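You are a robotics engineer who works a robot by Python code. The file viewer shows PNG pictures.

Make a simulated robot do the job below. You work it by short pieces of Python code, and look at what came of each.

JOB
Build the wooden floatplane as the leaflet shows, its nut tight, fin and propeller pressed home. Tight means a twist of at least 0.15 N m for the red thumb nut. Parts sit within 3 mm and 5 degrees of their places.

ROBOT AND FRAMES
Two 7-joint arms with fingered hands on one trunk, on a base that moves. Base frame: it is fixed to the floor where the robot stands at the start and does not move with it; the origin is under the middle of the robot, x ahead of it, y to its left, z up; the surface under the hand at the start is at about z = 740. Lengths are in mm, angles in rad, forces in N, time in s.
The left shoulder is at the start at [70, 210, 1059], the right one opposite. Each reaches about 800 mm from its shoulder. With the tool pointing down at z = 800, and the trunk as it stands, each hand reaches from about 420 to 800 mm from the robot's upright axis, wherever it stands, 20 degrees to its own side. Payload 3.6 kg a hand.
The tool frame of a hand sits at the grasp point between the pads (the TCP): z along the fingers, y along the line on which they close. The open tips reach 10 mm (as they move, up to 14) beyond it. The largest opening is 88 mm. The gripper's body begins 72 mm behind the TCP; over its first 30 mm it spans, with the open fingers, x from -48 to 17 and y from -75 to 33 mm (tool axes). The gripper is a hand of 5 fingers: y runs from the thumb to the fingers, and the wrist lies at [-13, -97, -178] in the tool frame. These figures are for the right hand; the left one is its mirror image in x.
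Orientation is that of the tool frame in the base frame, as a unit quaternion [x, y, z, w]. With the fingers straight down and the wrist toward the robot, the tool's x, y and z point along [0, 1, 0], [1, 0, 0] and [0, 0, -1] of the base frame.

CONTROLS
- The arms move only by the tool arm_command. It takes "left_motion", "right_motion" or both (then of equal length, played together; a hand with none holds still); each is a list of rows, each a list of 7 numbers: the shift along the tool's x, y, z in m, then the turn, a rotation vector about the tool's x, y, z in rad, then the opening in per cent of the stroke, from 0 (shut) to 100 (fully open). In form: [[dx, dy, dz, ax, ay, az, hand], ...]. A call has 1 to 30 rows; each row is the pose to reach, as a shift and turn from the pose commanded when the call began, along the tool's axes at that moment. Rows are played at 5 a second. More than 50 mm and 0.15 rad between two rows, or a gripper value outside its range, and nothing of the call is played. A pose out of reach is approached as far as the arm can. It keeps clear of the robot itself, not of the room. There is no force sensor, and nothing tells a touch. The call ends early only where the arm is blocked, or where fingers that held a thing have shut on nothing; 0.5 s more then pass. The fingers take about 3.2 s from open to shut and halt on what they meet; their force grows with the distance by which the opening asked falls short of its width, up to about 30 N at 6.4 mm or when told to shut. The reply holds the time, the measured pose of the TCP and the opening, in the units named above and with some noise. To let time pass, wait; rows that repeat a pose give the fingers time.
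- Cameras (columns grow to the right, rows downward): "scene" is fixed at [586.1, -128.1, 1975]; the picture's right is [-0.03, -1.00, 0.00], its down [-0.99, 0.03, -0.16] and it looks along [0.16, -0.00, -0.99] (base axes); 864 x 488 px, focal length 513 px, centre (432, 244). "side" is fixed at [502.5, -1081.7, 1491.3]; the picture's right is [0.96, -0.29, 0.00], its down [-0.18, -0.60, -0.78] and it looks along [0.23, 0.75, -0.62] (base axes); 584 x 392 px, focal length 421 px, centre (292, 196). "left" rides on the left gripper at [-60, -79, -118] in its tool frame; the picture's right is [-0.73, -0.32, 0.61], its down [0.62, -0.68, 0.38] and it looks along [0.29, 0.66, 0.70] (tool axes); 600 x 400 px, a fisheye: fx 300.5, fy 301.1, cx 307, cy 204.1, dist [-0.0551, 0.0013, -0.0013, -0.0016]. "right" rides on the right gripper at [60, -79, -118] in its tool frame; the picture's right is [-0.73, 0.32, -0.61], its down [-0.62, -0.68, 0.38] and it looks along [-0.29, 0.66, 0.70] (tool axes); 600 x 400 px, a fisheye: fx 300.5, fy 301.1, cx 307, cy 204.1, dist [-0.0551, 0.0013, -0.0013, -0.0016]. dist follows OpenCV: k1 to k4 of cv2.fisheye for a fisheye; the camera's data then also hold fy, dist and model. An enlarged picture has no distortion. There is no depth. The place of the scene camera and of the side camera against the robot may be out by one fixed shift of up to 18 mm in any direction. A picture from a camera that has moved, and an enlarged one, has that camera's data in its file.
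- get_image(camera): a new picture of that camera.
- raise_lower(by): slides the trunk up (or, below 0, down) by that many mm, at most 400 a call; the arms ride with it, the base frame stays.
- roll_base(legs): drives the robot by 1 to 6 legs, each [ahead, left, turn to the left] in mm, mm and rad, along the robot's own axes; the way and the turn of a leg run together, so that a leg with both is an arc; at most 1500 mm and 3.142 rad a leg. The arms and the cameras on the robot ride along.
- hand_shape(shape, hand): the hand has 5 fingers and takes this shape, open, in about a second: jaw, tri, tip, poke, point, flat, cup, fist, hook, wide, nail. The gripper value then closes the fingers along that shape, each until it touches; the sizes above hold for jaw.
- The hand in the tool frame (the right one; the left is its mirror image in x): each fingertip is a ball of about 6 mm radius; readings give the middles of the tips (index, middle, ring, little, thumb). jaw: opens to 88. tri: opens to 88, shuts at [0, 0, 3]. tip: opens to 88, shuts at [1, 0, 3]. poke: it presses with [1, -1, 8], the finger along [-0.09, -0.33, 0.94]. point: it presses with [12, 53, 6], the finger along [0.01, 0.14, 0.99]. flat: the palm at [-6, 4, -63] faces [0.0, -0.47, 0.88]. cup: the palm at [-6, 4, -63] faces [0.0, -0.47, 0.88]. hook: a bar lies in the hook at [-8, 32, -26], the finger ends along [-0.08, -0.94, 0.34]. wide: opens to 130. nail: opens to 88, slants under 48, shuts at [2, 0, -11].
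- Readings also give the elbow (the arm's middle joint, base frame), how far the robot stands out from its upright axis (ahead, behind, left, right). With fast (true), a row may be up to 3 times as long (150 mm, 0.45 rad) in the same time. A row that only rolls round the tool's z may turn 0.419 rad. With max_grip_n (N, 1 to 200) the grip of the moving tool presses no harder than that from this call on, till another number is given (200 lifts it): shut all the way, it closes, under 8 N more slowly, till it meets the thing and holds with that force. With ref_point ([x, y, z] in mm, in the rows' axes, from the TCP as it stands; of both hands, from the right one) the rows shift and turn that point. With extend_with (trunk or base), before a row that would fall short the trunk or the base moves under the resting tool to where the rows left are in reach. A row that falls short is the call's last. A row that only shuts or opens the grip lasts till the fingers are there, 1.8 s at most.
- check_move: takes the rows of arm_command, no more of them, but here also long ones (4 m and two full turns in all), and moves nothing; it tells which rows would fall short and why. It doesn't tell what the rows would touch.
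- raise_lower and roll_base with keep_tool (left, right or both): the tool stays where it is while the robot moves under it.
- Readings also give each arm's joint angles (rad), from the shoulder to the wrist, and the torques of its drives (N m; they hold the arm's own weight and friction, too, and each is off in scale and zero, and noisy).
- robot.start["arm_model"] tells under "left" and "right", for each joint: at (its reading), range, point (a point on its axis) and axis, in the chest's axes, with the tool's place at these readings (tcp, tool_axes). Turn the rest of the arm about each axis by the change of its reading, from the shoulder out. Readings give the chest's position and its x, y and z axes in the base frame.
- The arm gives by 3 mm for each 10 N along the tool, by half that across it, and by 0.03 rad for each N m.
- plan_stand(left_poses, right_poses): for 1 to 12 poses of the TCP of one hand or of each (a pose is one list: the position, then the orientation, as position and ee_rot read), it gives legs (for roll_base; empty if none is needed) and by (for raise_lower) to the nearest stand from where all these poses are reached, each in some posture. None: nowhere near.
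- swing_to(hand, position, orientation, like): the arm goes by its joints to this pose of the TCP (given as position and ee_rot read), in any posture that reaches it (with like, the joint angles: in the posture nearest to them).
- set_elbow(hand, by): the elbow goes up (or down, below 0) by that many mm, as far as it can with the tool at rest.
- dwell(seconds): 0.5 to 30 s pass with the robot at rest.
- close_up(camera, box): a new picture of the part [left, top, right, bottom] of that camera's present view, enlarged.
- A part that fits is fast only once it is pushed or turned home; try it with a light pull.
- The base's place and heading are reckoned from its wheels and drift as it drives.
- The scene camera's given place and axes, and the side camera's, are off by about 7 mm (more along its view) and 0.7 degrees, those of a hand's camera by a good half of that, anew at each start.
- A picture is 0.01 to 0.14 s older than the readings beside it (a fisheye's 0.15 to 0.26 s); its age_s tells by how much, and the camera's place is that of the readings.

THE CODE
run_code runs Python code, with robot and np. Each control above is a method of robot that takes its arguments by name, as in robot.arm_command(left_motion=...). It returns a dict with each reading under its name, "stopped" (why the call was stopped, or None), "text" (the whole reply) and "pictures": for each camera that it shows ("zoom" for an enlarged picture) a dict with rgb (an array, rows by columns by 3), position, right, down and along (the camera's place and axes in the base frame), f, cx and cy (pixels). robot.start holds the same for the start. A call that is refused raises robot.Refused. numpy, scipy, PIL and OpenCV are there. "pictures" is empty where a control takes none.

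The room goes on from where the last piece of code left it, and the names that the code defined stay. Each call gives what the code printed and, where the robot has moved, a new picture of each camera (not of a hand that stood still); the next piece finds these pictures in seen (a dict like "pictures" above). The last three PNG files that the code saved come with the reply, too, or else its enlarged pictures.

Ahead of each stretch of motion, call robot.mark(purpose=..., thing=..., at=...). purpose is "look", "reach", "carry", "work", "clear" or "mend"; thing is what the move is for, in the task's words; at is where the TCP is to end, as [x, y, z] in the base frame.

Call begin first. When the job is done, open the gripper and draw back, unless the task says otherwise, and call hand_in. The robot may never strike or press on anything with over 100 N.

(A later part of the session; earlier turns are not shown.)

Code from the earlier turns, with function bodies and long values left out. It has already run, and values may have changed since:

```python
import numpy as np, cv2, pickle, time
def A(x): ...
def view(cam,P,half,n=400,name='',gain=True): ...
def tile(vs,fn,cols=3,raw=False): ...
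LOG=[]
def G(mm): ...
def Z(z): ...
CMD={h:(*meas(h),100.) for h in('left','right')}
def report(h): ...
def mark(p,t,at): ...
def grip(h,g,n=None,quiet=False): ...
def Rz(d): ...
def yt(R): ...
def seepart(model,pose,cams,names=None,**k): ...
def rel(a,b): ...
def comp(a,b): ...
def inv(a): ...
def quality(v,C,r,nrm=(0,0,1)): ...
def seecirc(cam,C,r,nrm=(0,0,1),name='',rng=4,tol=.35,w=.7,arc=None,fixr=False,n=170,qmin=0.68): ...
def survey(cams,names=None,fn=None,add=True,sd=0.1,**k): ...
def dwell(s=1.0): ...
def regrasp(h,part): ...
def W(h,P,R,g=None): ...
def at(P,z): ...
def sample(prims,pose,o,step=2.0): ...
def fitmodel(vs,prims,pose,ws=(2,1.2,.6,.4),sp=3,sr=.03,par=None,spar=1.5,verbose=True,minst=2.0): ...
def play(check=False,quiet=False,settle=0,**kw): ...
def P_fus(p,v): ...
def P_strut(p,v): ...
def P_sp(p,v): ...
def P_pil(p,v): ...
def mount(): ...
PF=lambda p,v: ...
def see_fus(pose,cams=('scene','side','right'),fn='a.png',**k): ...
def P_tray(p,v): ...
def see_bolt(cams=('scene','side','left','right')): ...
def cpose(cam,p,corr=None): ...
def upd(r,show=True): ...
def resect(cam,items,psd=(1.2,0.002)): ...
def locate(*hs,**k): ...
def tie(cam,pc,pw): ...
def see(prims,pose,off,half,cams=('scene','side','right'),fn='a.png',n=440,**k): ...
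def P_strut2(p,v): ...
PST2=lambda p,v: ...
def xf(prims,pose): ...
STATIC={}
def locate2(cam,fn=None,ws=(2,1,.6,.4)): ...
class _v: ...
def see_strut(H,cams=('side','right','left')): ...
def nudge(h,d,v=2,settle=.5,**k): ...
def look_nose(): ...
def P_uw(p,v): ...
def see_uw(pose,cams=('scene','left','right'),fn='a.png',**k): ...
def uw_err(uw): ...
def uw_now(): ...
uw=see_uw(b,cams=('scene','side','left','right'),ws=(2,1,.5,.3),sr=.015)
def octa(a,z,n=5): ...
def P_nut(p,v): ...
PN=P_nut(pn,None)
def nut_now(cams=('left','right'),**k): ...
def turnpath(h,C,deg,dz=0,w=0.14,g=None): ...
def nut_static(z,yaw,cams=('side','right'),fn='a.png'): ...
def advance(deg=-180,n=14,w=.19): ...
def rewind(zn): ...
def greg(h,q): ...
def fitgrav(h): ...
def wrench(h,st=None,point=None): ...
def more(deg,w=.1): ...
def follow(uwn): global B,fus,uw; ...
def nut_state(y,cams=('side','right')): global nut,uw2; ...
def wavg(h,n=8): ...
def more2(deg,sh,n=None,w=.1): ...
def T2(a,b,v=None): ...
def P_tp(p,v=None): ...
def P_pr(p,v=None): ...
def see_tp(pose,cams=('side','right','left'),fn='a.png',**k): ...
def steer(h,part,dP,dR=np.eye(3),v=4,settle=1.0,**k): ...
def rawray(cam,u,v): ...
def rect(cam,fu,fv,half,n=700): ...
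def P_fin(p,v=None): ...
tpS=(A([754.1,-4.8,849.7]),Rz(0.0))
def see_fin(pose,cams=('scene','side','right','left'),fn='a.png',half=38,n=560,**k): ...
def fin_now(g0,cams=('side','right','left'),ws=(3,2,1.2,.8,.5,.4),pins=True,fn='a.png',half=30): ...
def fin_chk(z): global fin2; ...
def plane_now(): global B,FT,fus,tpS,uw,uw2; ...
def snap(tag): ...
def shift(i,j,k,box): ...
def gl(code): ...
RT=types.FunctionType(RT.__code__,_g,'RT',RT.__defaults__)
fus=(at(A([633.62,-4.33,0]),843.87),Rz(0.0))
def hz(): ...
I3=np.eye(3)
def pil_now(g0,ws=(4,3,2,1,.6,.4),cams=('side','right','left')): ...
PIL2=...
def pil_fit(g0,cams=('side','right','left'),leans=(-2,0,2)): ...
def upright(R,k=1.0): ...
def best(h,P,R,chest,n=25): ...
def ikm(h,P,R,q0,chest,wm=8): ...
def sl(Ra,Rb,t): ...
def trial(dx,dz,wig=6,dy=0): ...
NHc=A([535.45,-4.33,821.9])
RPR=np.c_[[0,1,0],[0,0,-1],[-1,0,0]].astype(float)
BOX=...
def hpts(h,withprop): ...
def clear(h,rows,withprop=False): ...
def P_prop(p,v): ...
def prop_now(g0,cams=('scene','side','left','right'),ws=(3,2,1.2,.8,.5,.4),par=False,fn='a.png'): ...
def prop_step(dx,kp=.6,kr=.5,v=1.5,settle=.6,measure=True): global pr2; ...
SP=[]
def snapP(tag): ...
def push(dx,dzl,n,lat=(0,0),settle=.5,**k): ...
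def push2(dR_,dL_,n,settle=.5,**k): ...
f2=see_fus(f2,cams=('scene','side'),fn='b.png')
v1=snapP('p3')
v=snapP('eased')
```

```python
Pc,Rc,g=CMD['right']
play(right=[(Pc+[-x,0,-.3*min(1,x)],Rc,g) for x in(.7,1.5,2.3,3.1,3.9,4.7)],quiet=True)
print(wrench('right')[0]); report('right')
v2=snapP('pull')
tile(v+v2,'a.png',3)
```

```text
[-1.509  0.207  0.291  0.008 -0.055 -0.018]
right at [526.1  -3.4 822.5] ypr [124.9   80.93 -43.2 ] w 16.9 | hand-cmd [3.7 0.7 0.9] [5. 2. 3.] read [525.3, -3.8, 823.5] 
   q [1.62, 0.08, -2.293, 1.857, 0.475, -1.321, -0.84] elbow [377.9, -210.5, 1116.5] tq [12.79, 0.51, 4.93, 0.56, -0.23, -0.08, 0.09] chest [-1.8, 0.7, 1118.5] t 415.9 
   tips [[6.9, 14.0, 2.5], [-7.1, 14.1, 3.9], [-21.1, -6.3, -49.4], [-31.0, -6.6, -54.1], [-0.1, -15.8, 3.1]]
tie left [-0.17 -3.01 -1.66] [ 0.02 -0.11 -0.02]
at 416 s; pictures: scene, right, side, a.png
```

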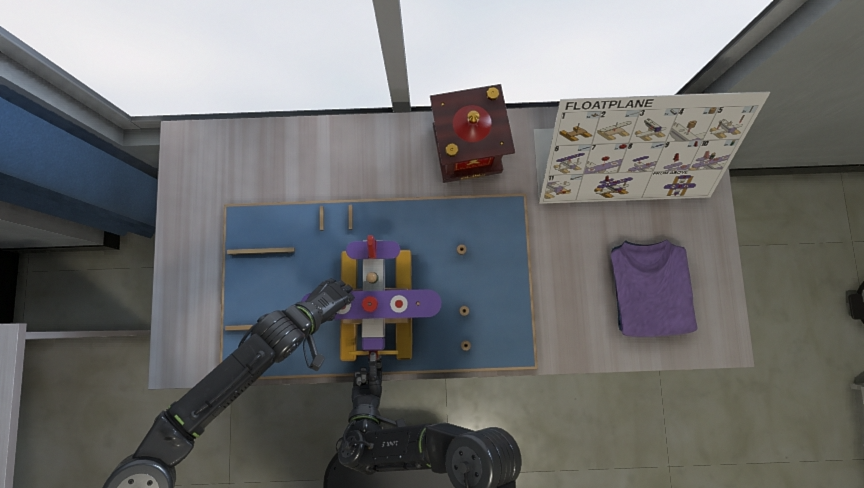

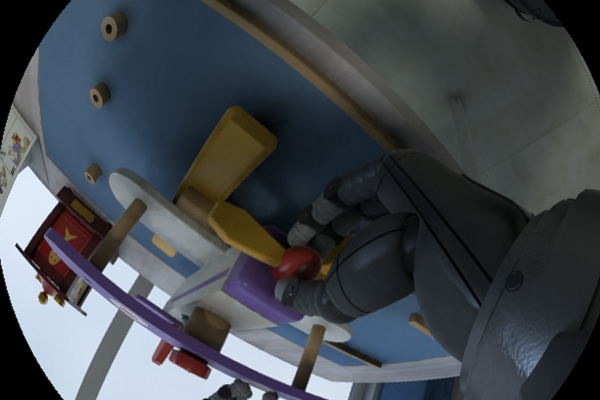

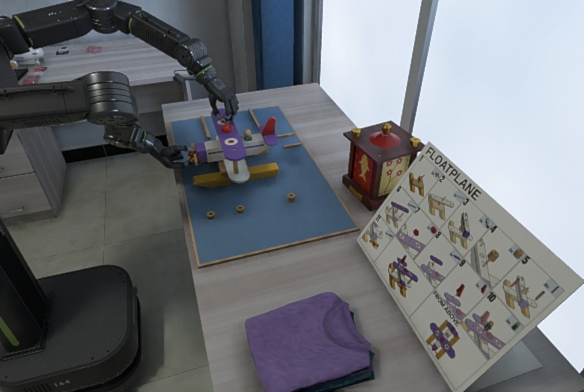

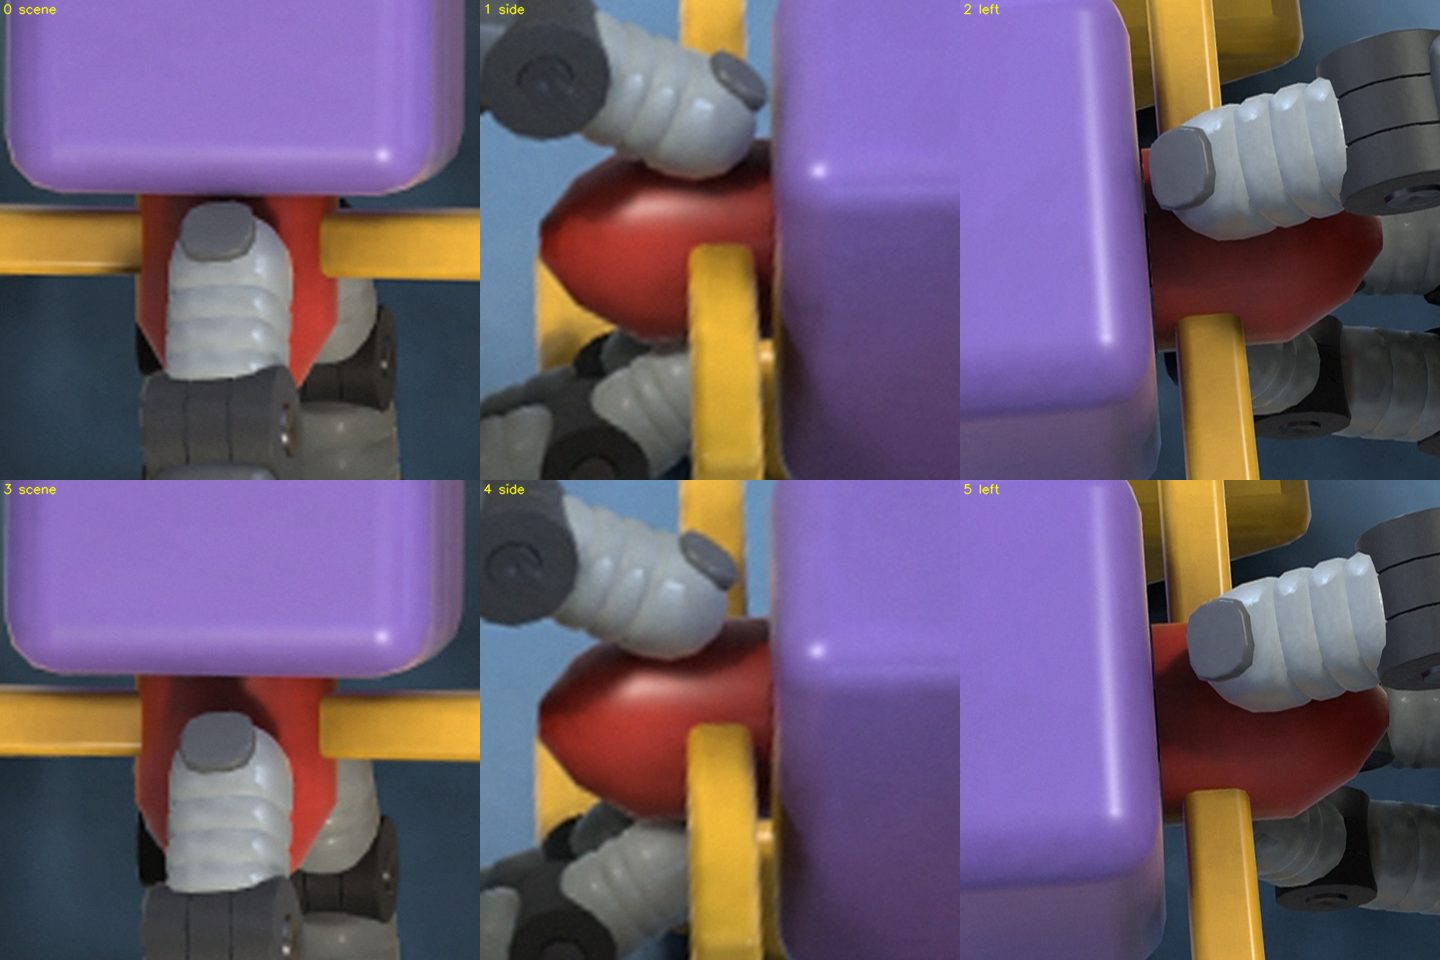

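```python
mark('clear','propeller',[455,-110,885])
grip('right',G(46),200,quiet=True)
v3=snapP('open'); tile(v2+v3,'a.png',3)
Pa,Ra,g=CMD['right']; La,LR,lg=CMD['left']
Rb=sl(Ra,RT(91),.42)
N=15; wt=np.minimum(1,np.minimum(np.arange(1,N+1)/5,np.arange(N,0,-1)/3)); ts=np.cumsum(wt)/wt.sum()
bz=lambda p0,p1,p2,p3,t:(1-t)**3*p0+3*t*(1-t)**2*p1+3*t*t*(1-t)*p2+t**3*p3
rowsR=[(bz(Pa,Pa+[-70,0,0],A([462,-25,842.]),A([455,-110,885.]),t),sl(Ra,Rb,np.clip((t-.12)/.88,0,1)),g) for t in ts]
rowsL=[(bz(La,La+Z(70),A([590,130,965.]),A([520,220,965.]),t),LR,lg if t<.15 else lg+(G(50)-lg)*(t-.15)/.85) for t in ts]
BOX['prop']=([527,-60,811],[536,52,833]); BOX['spin']=([509,-15,811],[536,7,833])
for (P,R,g_),(Pl,_,_) in zip(rowsR,rowsL): print(P.round(0),Pl.round(0))
play(left=rowsL,right=rowsR,check=True)
```

```text
tie left [-1.44 -3.16 -1.55] [-0.06 -0.24 -0.03]
[519.  -4. 822.] [632.  57. 882.]
[513.  -4. 822.] [632.  58. 889.]
[504.  -5. 822.] [631.  59. 898.]
[494.  -6. 823.] [629.  63. 910.]
[483.  -9. 825.] [625.  70. 922.]
[475. -13. 828.] [619.  79. 932.]
[469. -18. 832.] [611.  91. 941.]
[465. -25. 837.] [602. 105. 948.]
[462. -34. 843.] [592. 120. 954.]
[460. -45. 849.] [580. 138. 958.]
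[459. -58. 857.] [567. 157. 961.]
[458. -73. 865.] [553. 177. 963.]
[456. -90. 875.] [537. 198. 965.]
[ 456. -103.  881.] [526. 213. 965.]
[ 455. -110.  885.] [520. 220. 965.]
15 rows: every row is in reach
left fingertips at the last pose, as now bent (base frame): [[527.0, 210.0, 963.0], [538.0, 221.0, 963.0], [548.0, 229.0, 966.0], [558.0, 237.0, 976.0], [512.0, 233.0, 964.0]]
right fingertips at the last pose, as now bent (base frame): [[445.0, -98.0, 861.0], [453.0, -88.0, 866.0], [435.0, -81.0, 925.0], [437.0, -73.0, 932.0], [468.0, -126.0, 908.0]]
at 418 s; pictures: scene, right, side, a.png
```

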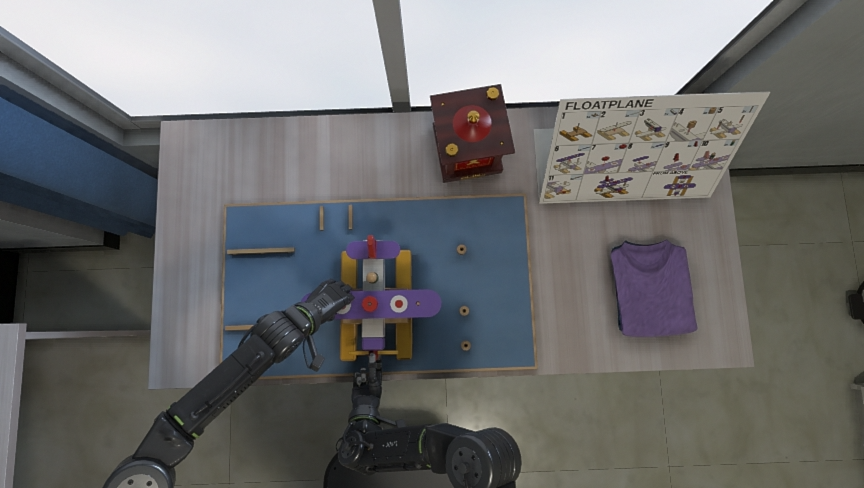

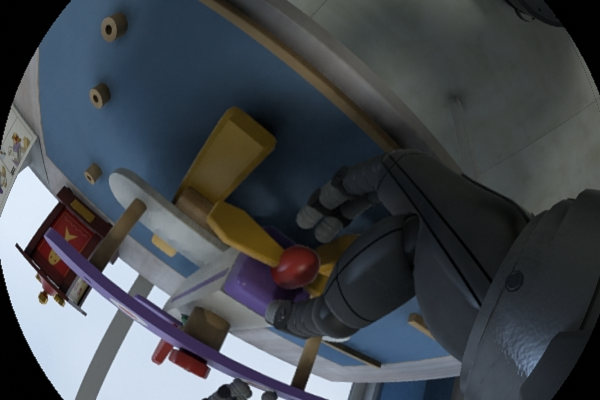

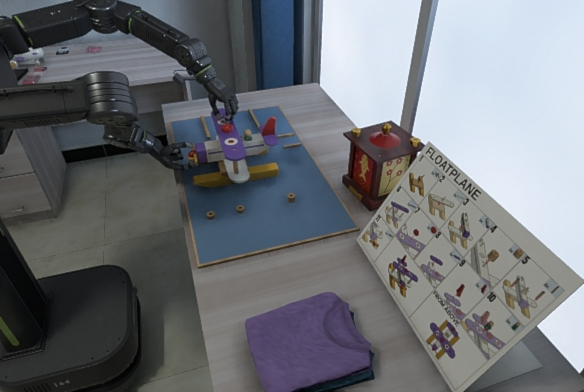

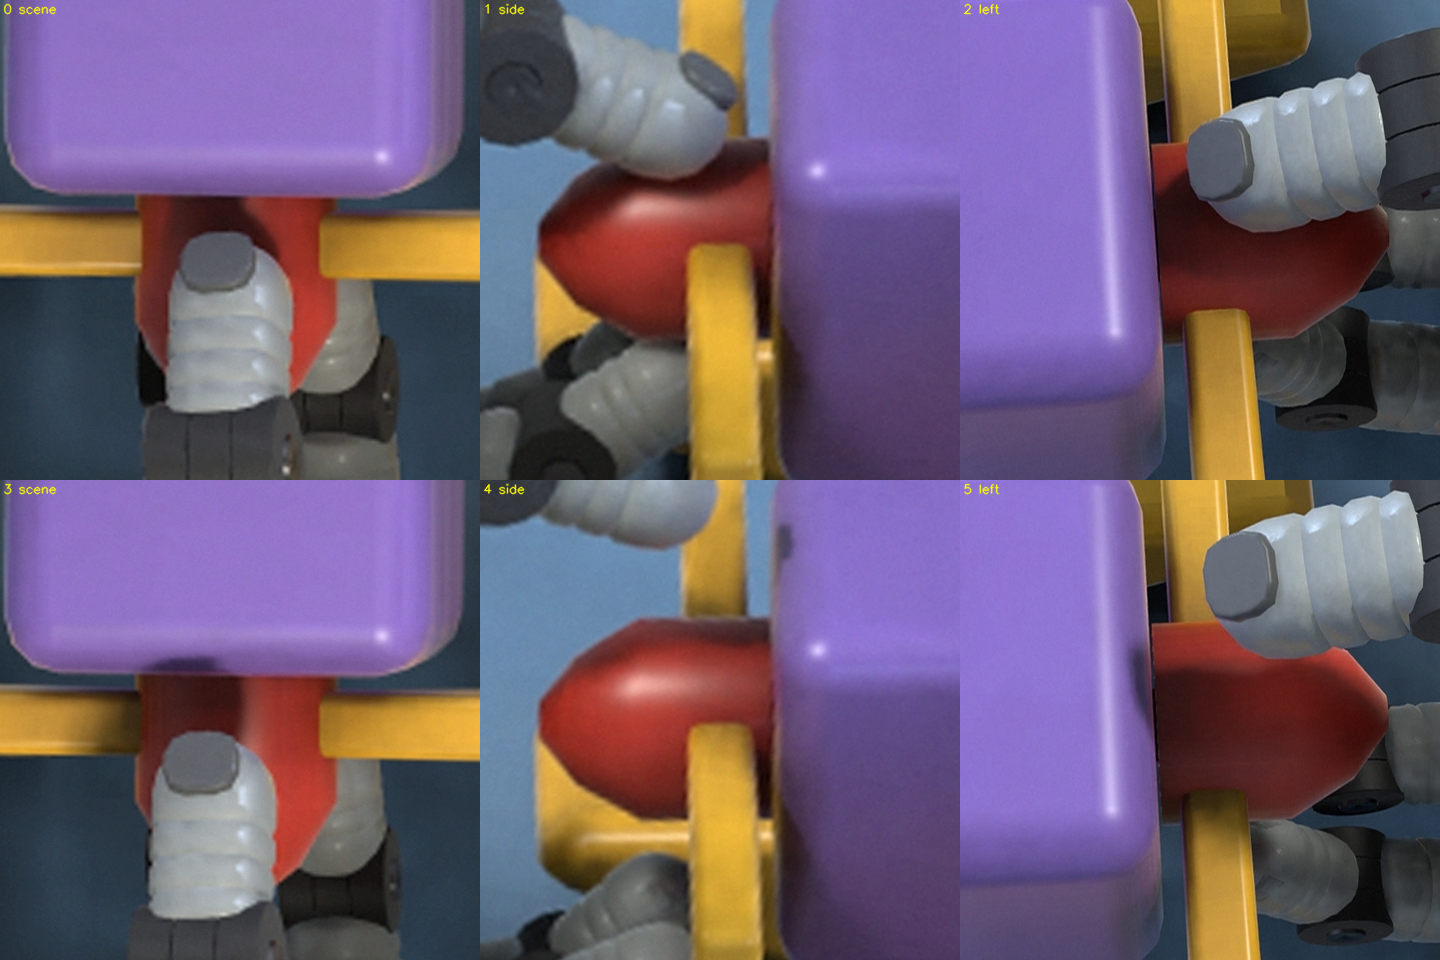

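```python
play(left=rowsL,right=rowsR,settle=.5)
f2=see_fus(f2,cams=('scene','side'),fn='b.png')
D=comp((at(f2[0],0),Rz(yt(f2[1])[0])),inv((at(fus[0],0),fus[1])))
fus=(at(f2[0],843.87),Rz(yt(f2[1])[0])); STATIC['fus']=(STATIC['fus'][0],fus)
uw2=see_uw(comp(D,uw),cams=('scene','side'),ws=(3,2,1,.5,.3),sr=.03,fn='b.png'); uw=(at(uw2[0],880),Rz(yt(uw2[1])[0])); STATIC['uw']=(STATIC['uw'][0],uw)
vs=[view(c,tpS[0],66,600) for c in('scene','side')]
tpS=fitmodel(vs,lambda p,v:STATIC['tpS'][0],comp(D,tpS),ws=(3,2,1.2,.6,.4),sr=.02); STATIC['tpS']=(STATIC['tpS'][0],tpS)
locate2('left',ws=(3,2,1,.6,.4)); locate2('right',ws=(3,2,1,.6,.4))
print('nut'); nutF=see(PN,(at(uw[0],894.8)+[.9,0,0],Rz(32)),[0,0,-5],28,cams=('scene','side','left'),n=460,ws=(2,1.4,1,.6,.4,.3),sr=.08,fn='c.png')
print('fin'); FT=comp(fus,(A([120.1,0,6.0]),I3)); finF=see_fin((FT[0],Rz(-1.5)),cams=('scene','side','left'),ws=(2,1.2,.8,.5,.4),sr=.05,fn='b.png'); print(FT[0])
print('pilot'); p3=see([PIL2[2],PIL2[3]],(fus[0]+fus[1]@A([58,0,-24]),I3),[0,0,35],26,cams=('scene','side'),ws=(2,1.2,.7,.5),sr=.02,fn='d.png')
NHc=fus[0]+fus[1]@A([-98.2,0,-22]); print('prop'); pr2=prop_now((NHc-[.3,0,0],RPR),cams=('scene','side','left'),fn='d.png')
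C=fus[0]+[10,0,-15]
tile([view('scene',C,175,700),view('side',C,175,700),view('left',C,175,700),view('right',C+[-20,0,0],190,700)],'a.png',2)
```

```text
left at [520.3 222.2 964.1] ypr [-45.05  -0.06  -0.07] w 49.2 | hand-cmd [ 0.3  2.2 -0.9] [-2.  0. -1.] read [520.7, 221.6, 964.9] 
   q [2.002, 1.072, -2.042, 1.864, 1.791, -0.787, -0.086] elbow [224.6, 467.4, 1176.8] tq [11.49, -2.83, 6.23, 0.64, 0.09, 0.49, -0.08] chest [-0.4, 1.7, 1121.1] t 422.3 
   tips [[-5.5, 30.8, 3.1], [9.1, 31.4, 3.1], [22.8, 30.2, 1.0], [35.6, 33.3, -10.0], [-0.4, -32.0, 1.7]]
right at [ 458.3 -109.8  885.7] ypr [120.28  47.35 -27.73] w 45.3 | hand-cmd [3.3 0.2 0.7] [2. 1. 3.] read [455.9, -108.7, 888.7] 
   q [1.845, 0.634, -2.058, 2.232, 1.089, -1.121, -0.709] elbow [321.8, -368.5, 1178.5] tq [11.82, 0.27, 5.57, -0.17, -0.19, 0.15, 0.07] chest [-0.4, 1.7, 1121.1] t 422.3 
   tips [[7.1, 28.5, 2.9], [-6.4, 29.0, 2.8], [-20.3, -6.6, -46.8], [-29.6, -7.1, -51.9], [-0.3, -30.0, 1.7]]
model at [635.22  -4.42 843.84] yaw/lean [-0.29  0.03 -0.11] moved [0.57 0.05 0.05] [-0.04  0.05  0.03] +- [0.03 0.04 0.05] [0.11 0.04 0.03] scene:33/320 0.06 side:39/340 0.06 scene:50/320 0.11 side:48/340 0.11 
model at [633.82  -4.17 879.85] yaw/lean [ 0.58 -0.12 -0.06] moved [-0.21 -0.11 -0.15] [ 0.06 -0.12  0.55] +- [0.01 0.03 0.03] [0.02 0.14 0.01] scene:146/352 0.10 side:166/352 0.09 scene:148/352 0.09 side:158/352 0.09 
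model at [755.51  -5.95 849.5 ] yaw/lean [ 0.05 -0.24 -0.35] moved [0.47 0.48 0.26] [ 0.2   0.28 -0.41] +- [0.03 0.09 0.09] [0.07 0.25 0.06] scene:78/108 0.10 side:68/108 0.10 
tie left [-0.46 -2.43 -0.9 ] [ 0.04  0.06 -0.1 ]
tie right [-3.15 -0.53  0.34] [-0.    0.12 -0.12]
nut
model at [634.63  -4.03 894.98] yaw/lean [32.51  0.16  0.05] moved [-0.09  0.14  0.18] [-0.05  0.16  0.51] +- [0.03 0.03 0.03] [0.16 0.2  0.46] scene:94/96 0.07 side:76/96 0.10 left:90/96 0.08 
fin
model at [755.23  -5.11 850.36] yaw/lean [-1.63  0.43 -0.12] moved [-0.09 -0.08  0.49] [ 0.12  0.43 -0.13] +- [0.04 0.05 0.03] [0.12 0.11 0.14] scene:53/68 0.13 side:94/124 0.11 left:97/124 0.12 
[755.32   -5.029 849.87 ]
pilot
model at [693.1   -4.23 819.89] yaw/lean [-0.    0.16  0.37] moved [-0.12  0.49  0.02] [-0.37  0.16 -0.  ] +- [0.31 0.2  0.06] [0.3  0.43 1.15] scene:50/54 0.05 side:50/54 0.09 
prop
model at [536.75  -4.03 822.15] yaw/lean [ 89.77 -57.3    0.23] moved [ 0.03 -0.1   0.28] [-2.48  0.01 -0.23] +- [0.02 0.05 0.05] [0.18 0.13 0.03] scene:37/146 0.11 side:64/146 0.12 left:49/182 0.16 scene:83/146 0.11 side:66/146 0.13 left:66/182 0.16 
TIP-hole [13.73 -0.16  0.28] HUB-hole [-0.27 -0.1   0.28] rot err deg (roll,pitch,yaw) [-2.48  0.01 -0.23]
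at 422 s; pictures: scene, right, left, side, b.png, d.png, a.png
```

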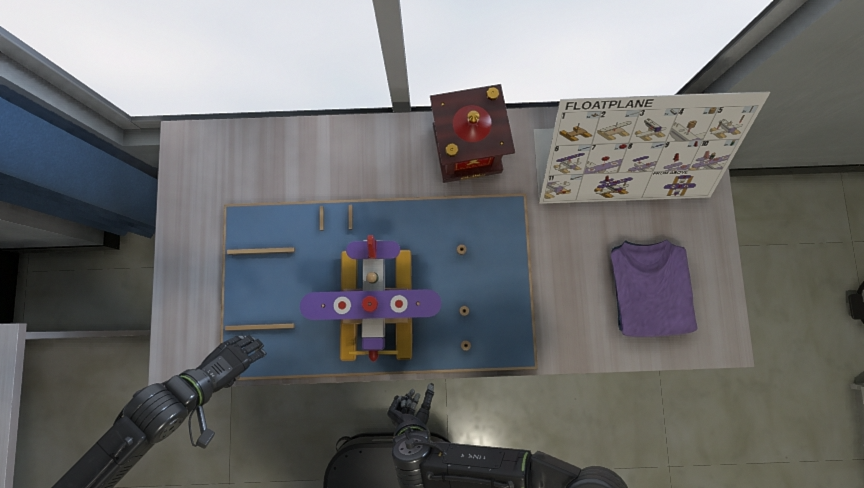

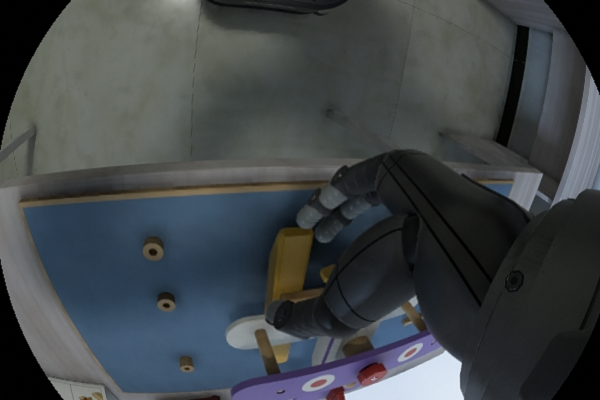

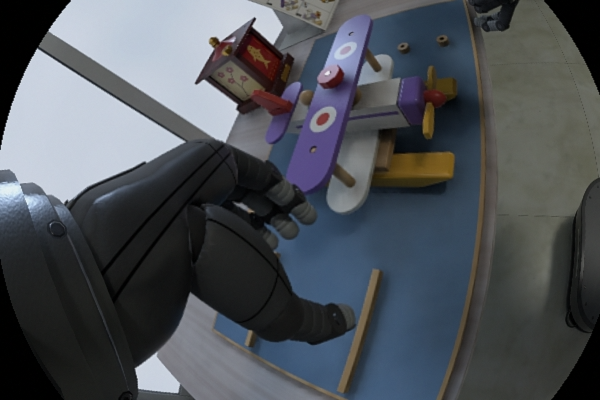

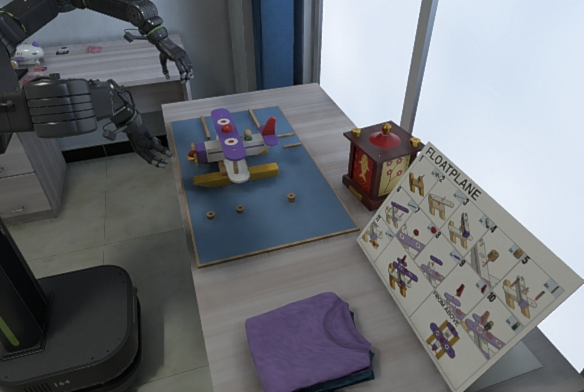

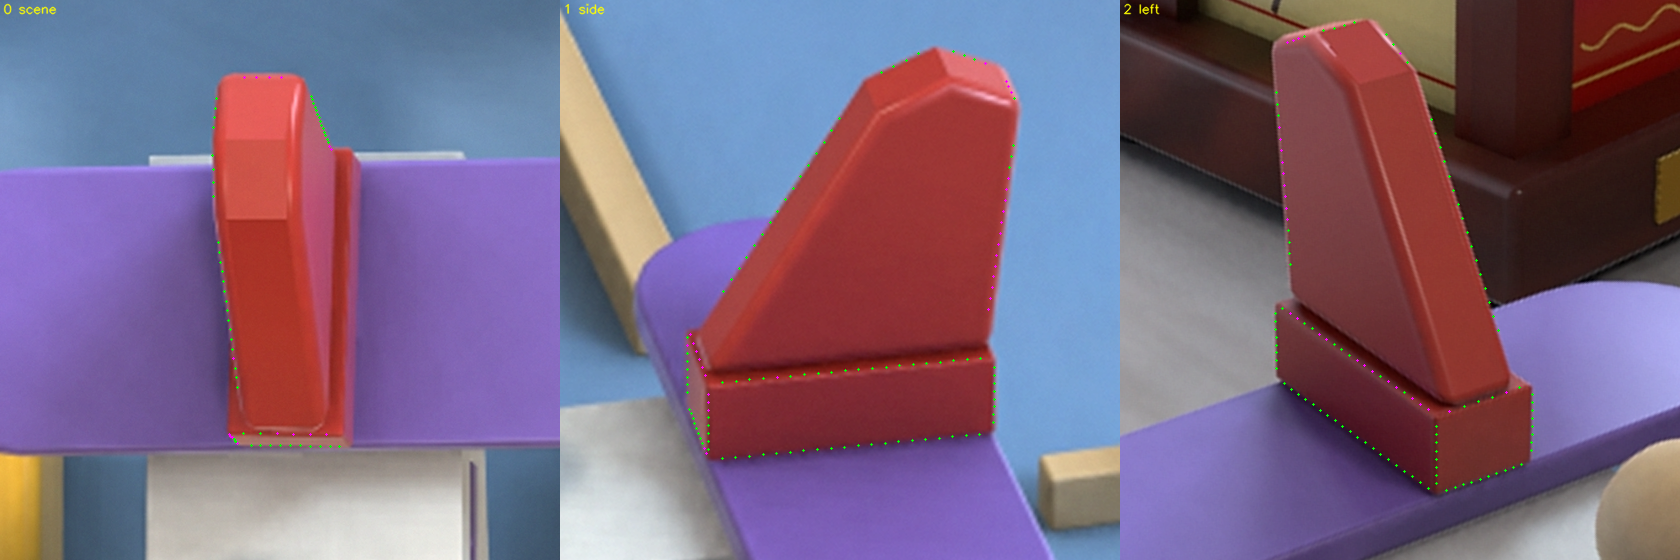

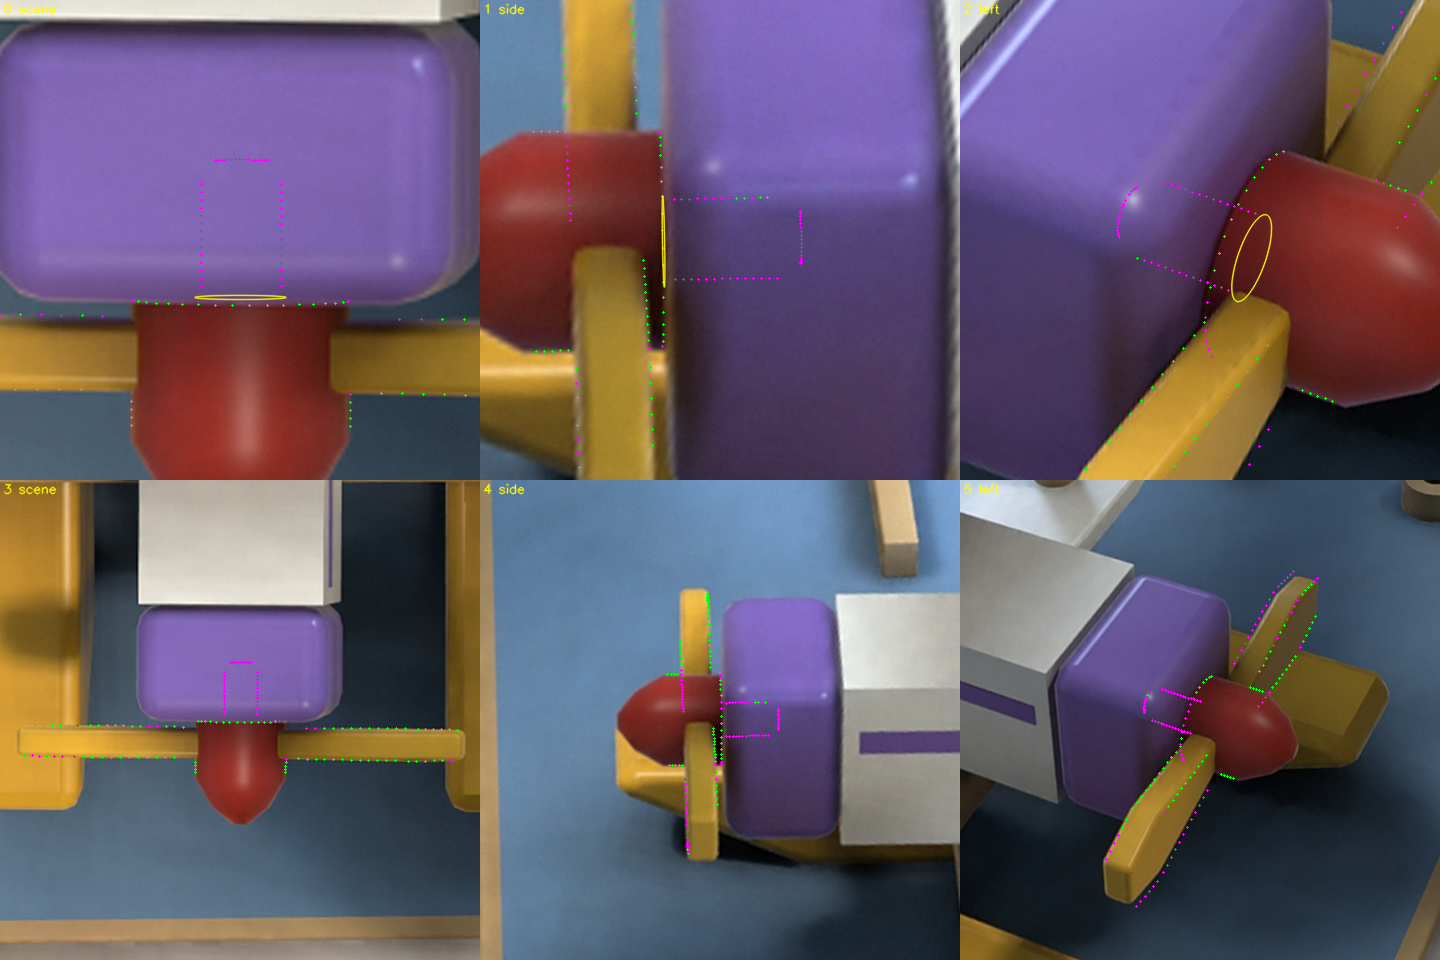

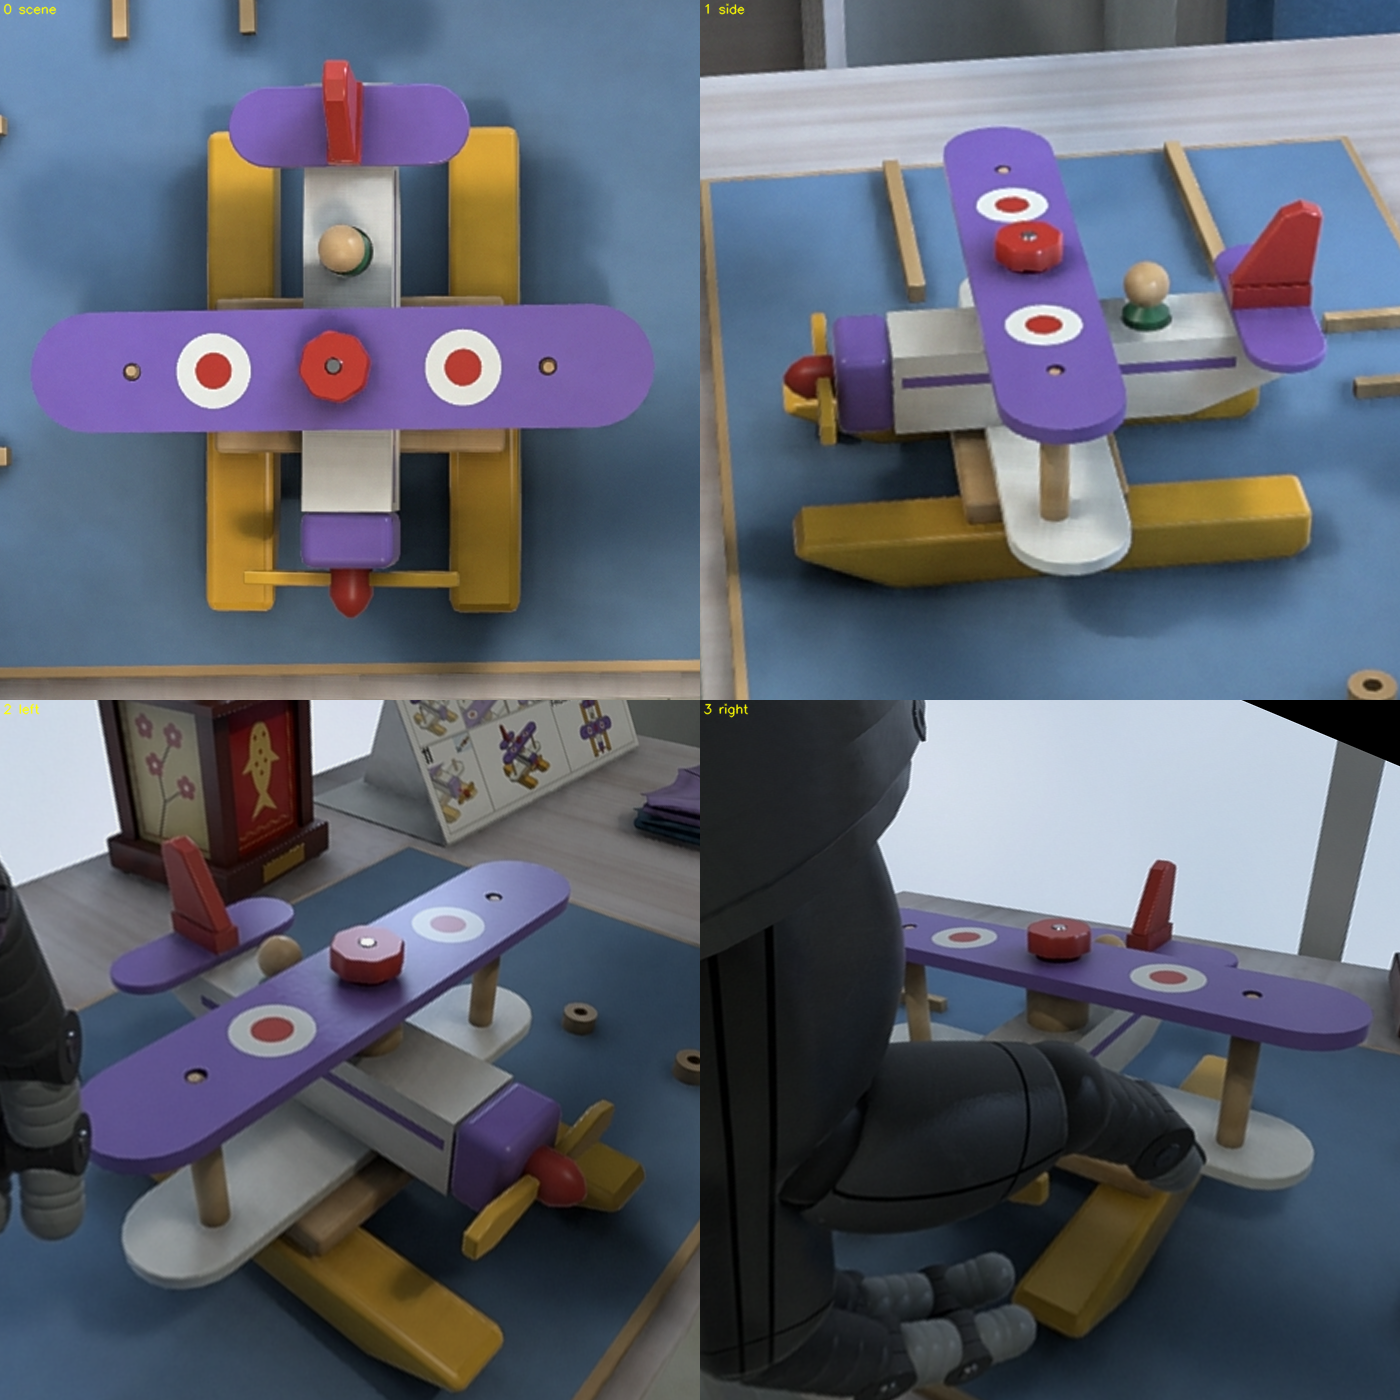

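```python
from PIL import Image
r1 = robot.get_image(camera="scene")
r2 = robot.get_image(camera="side")
Image.fromarray(np.asarray(r1["pictures"]["scene"]["rgb"]).astype("uint8")).save("last_scene.png")
Image.fromarray(np.asarray(r2["pictures"]["side"]["rgb"]).astype("uint8")).save("last_side.png")
p = r2["pictures"]["side"]
d = np.array([635,-4,830.]) - np.array(p["position"])
u = p["cx"] + p["f"]*d.dot(p["right"])/d.dot(p["along"]); v = p["cy"] + p["f"]*d.dot(p["down"])/d.dot(p["along"])
z = robot.close_up(camera="side", box=[int(u-75), int(v-50), int(u+75), int(v+50)])
Image.fromarray(np.asarray(z["pictures"]["zoom"]["rgb"]).astype("uint8")).save("last_zoom.png")
print(r2["text"][:900])
```

```text
taken
at 422 s; pictures: last_scene.png, last_side.png, last_zoom.png
```

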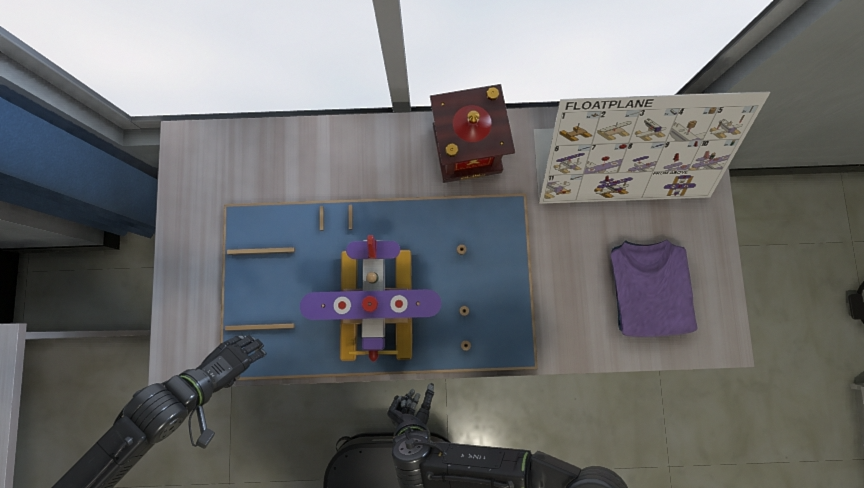

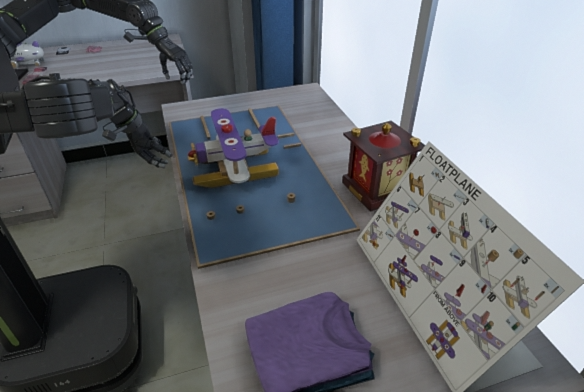

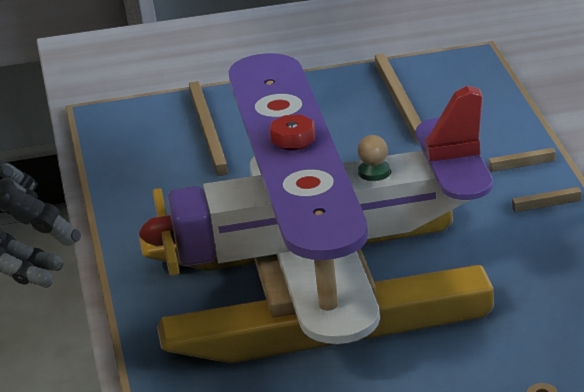

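Request:
hand_in()

```text
Handed in.
```

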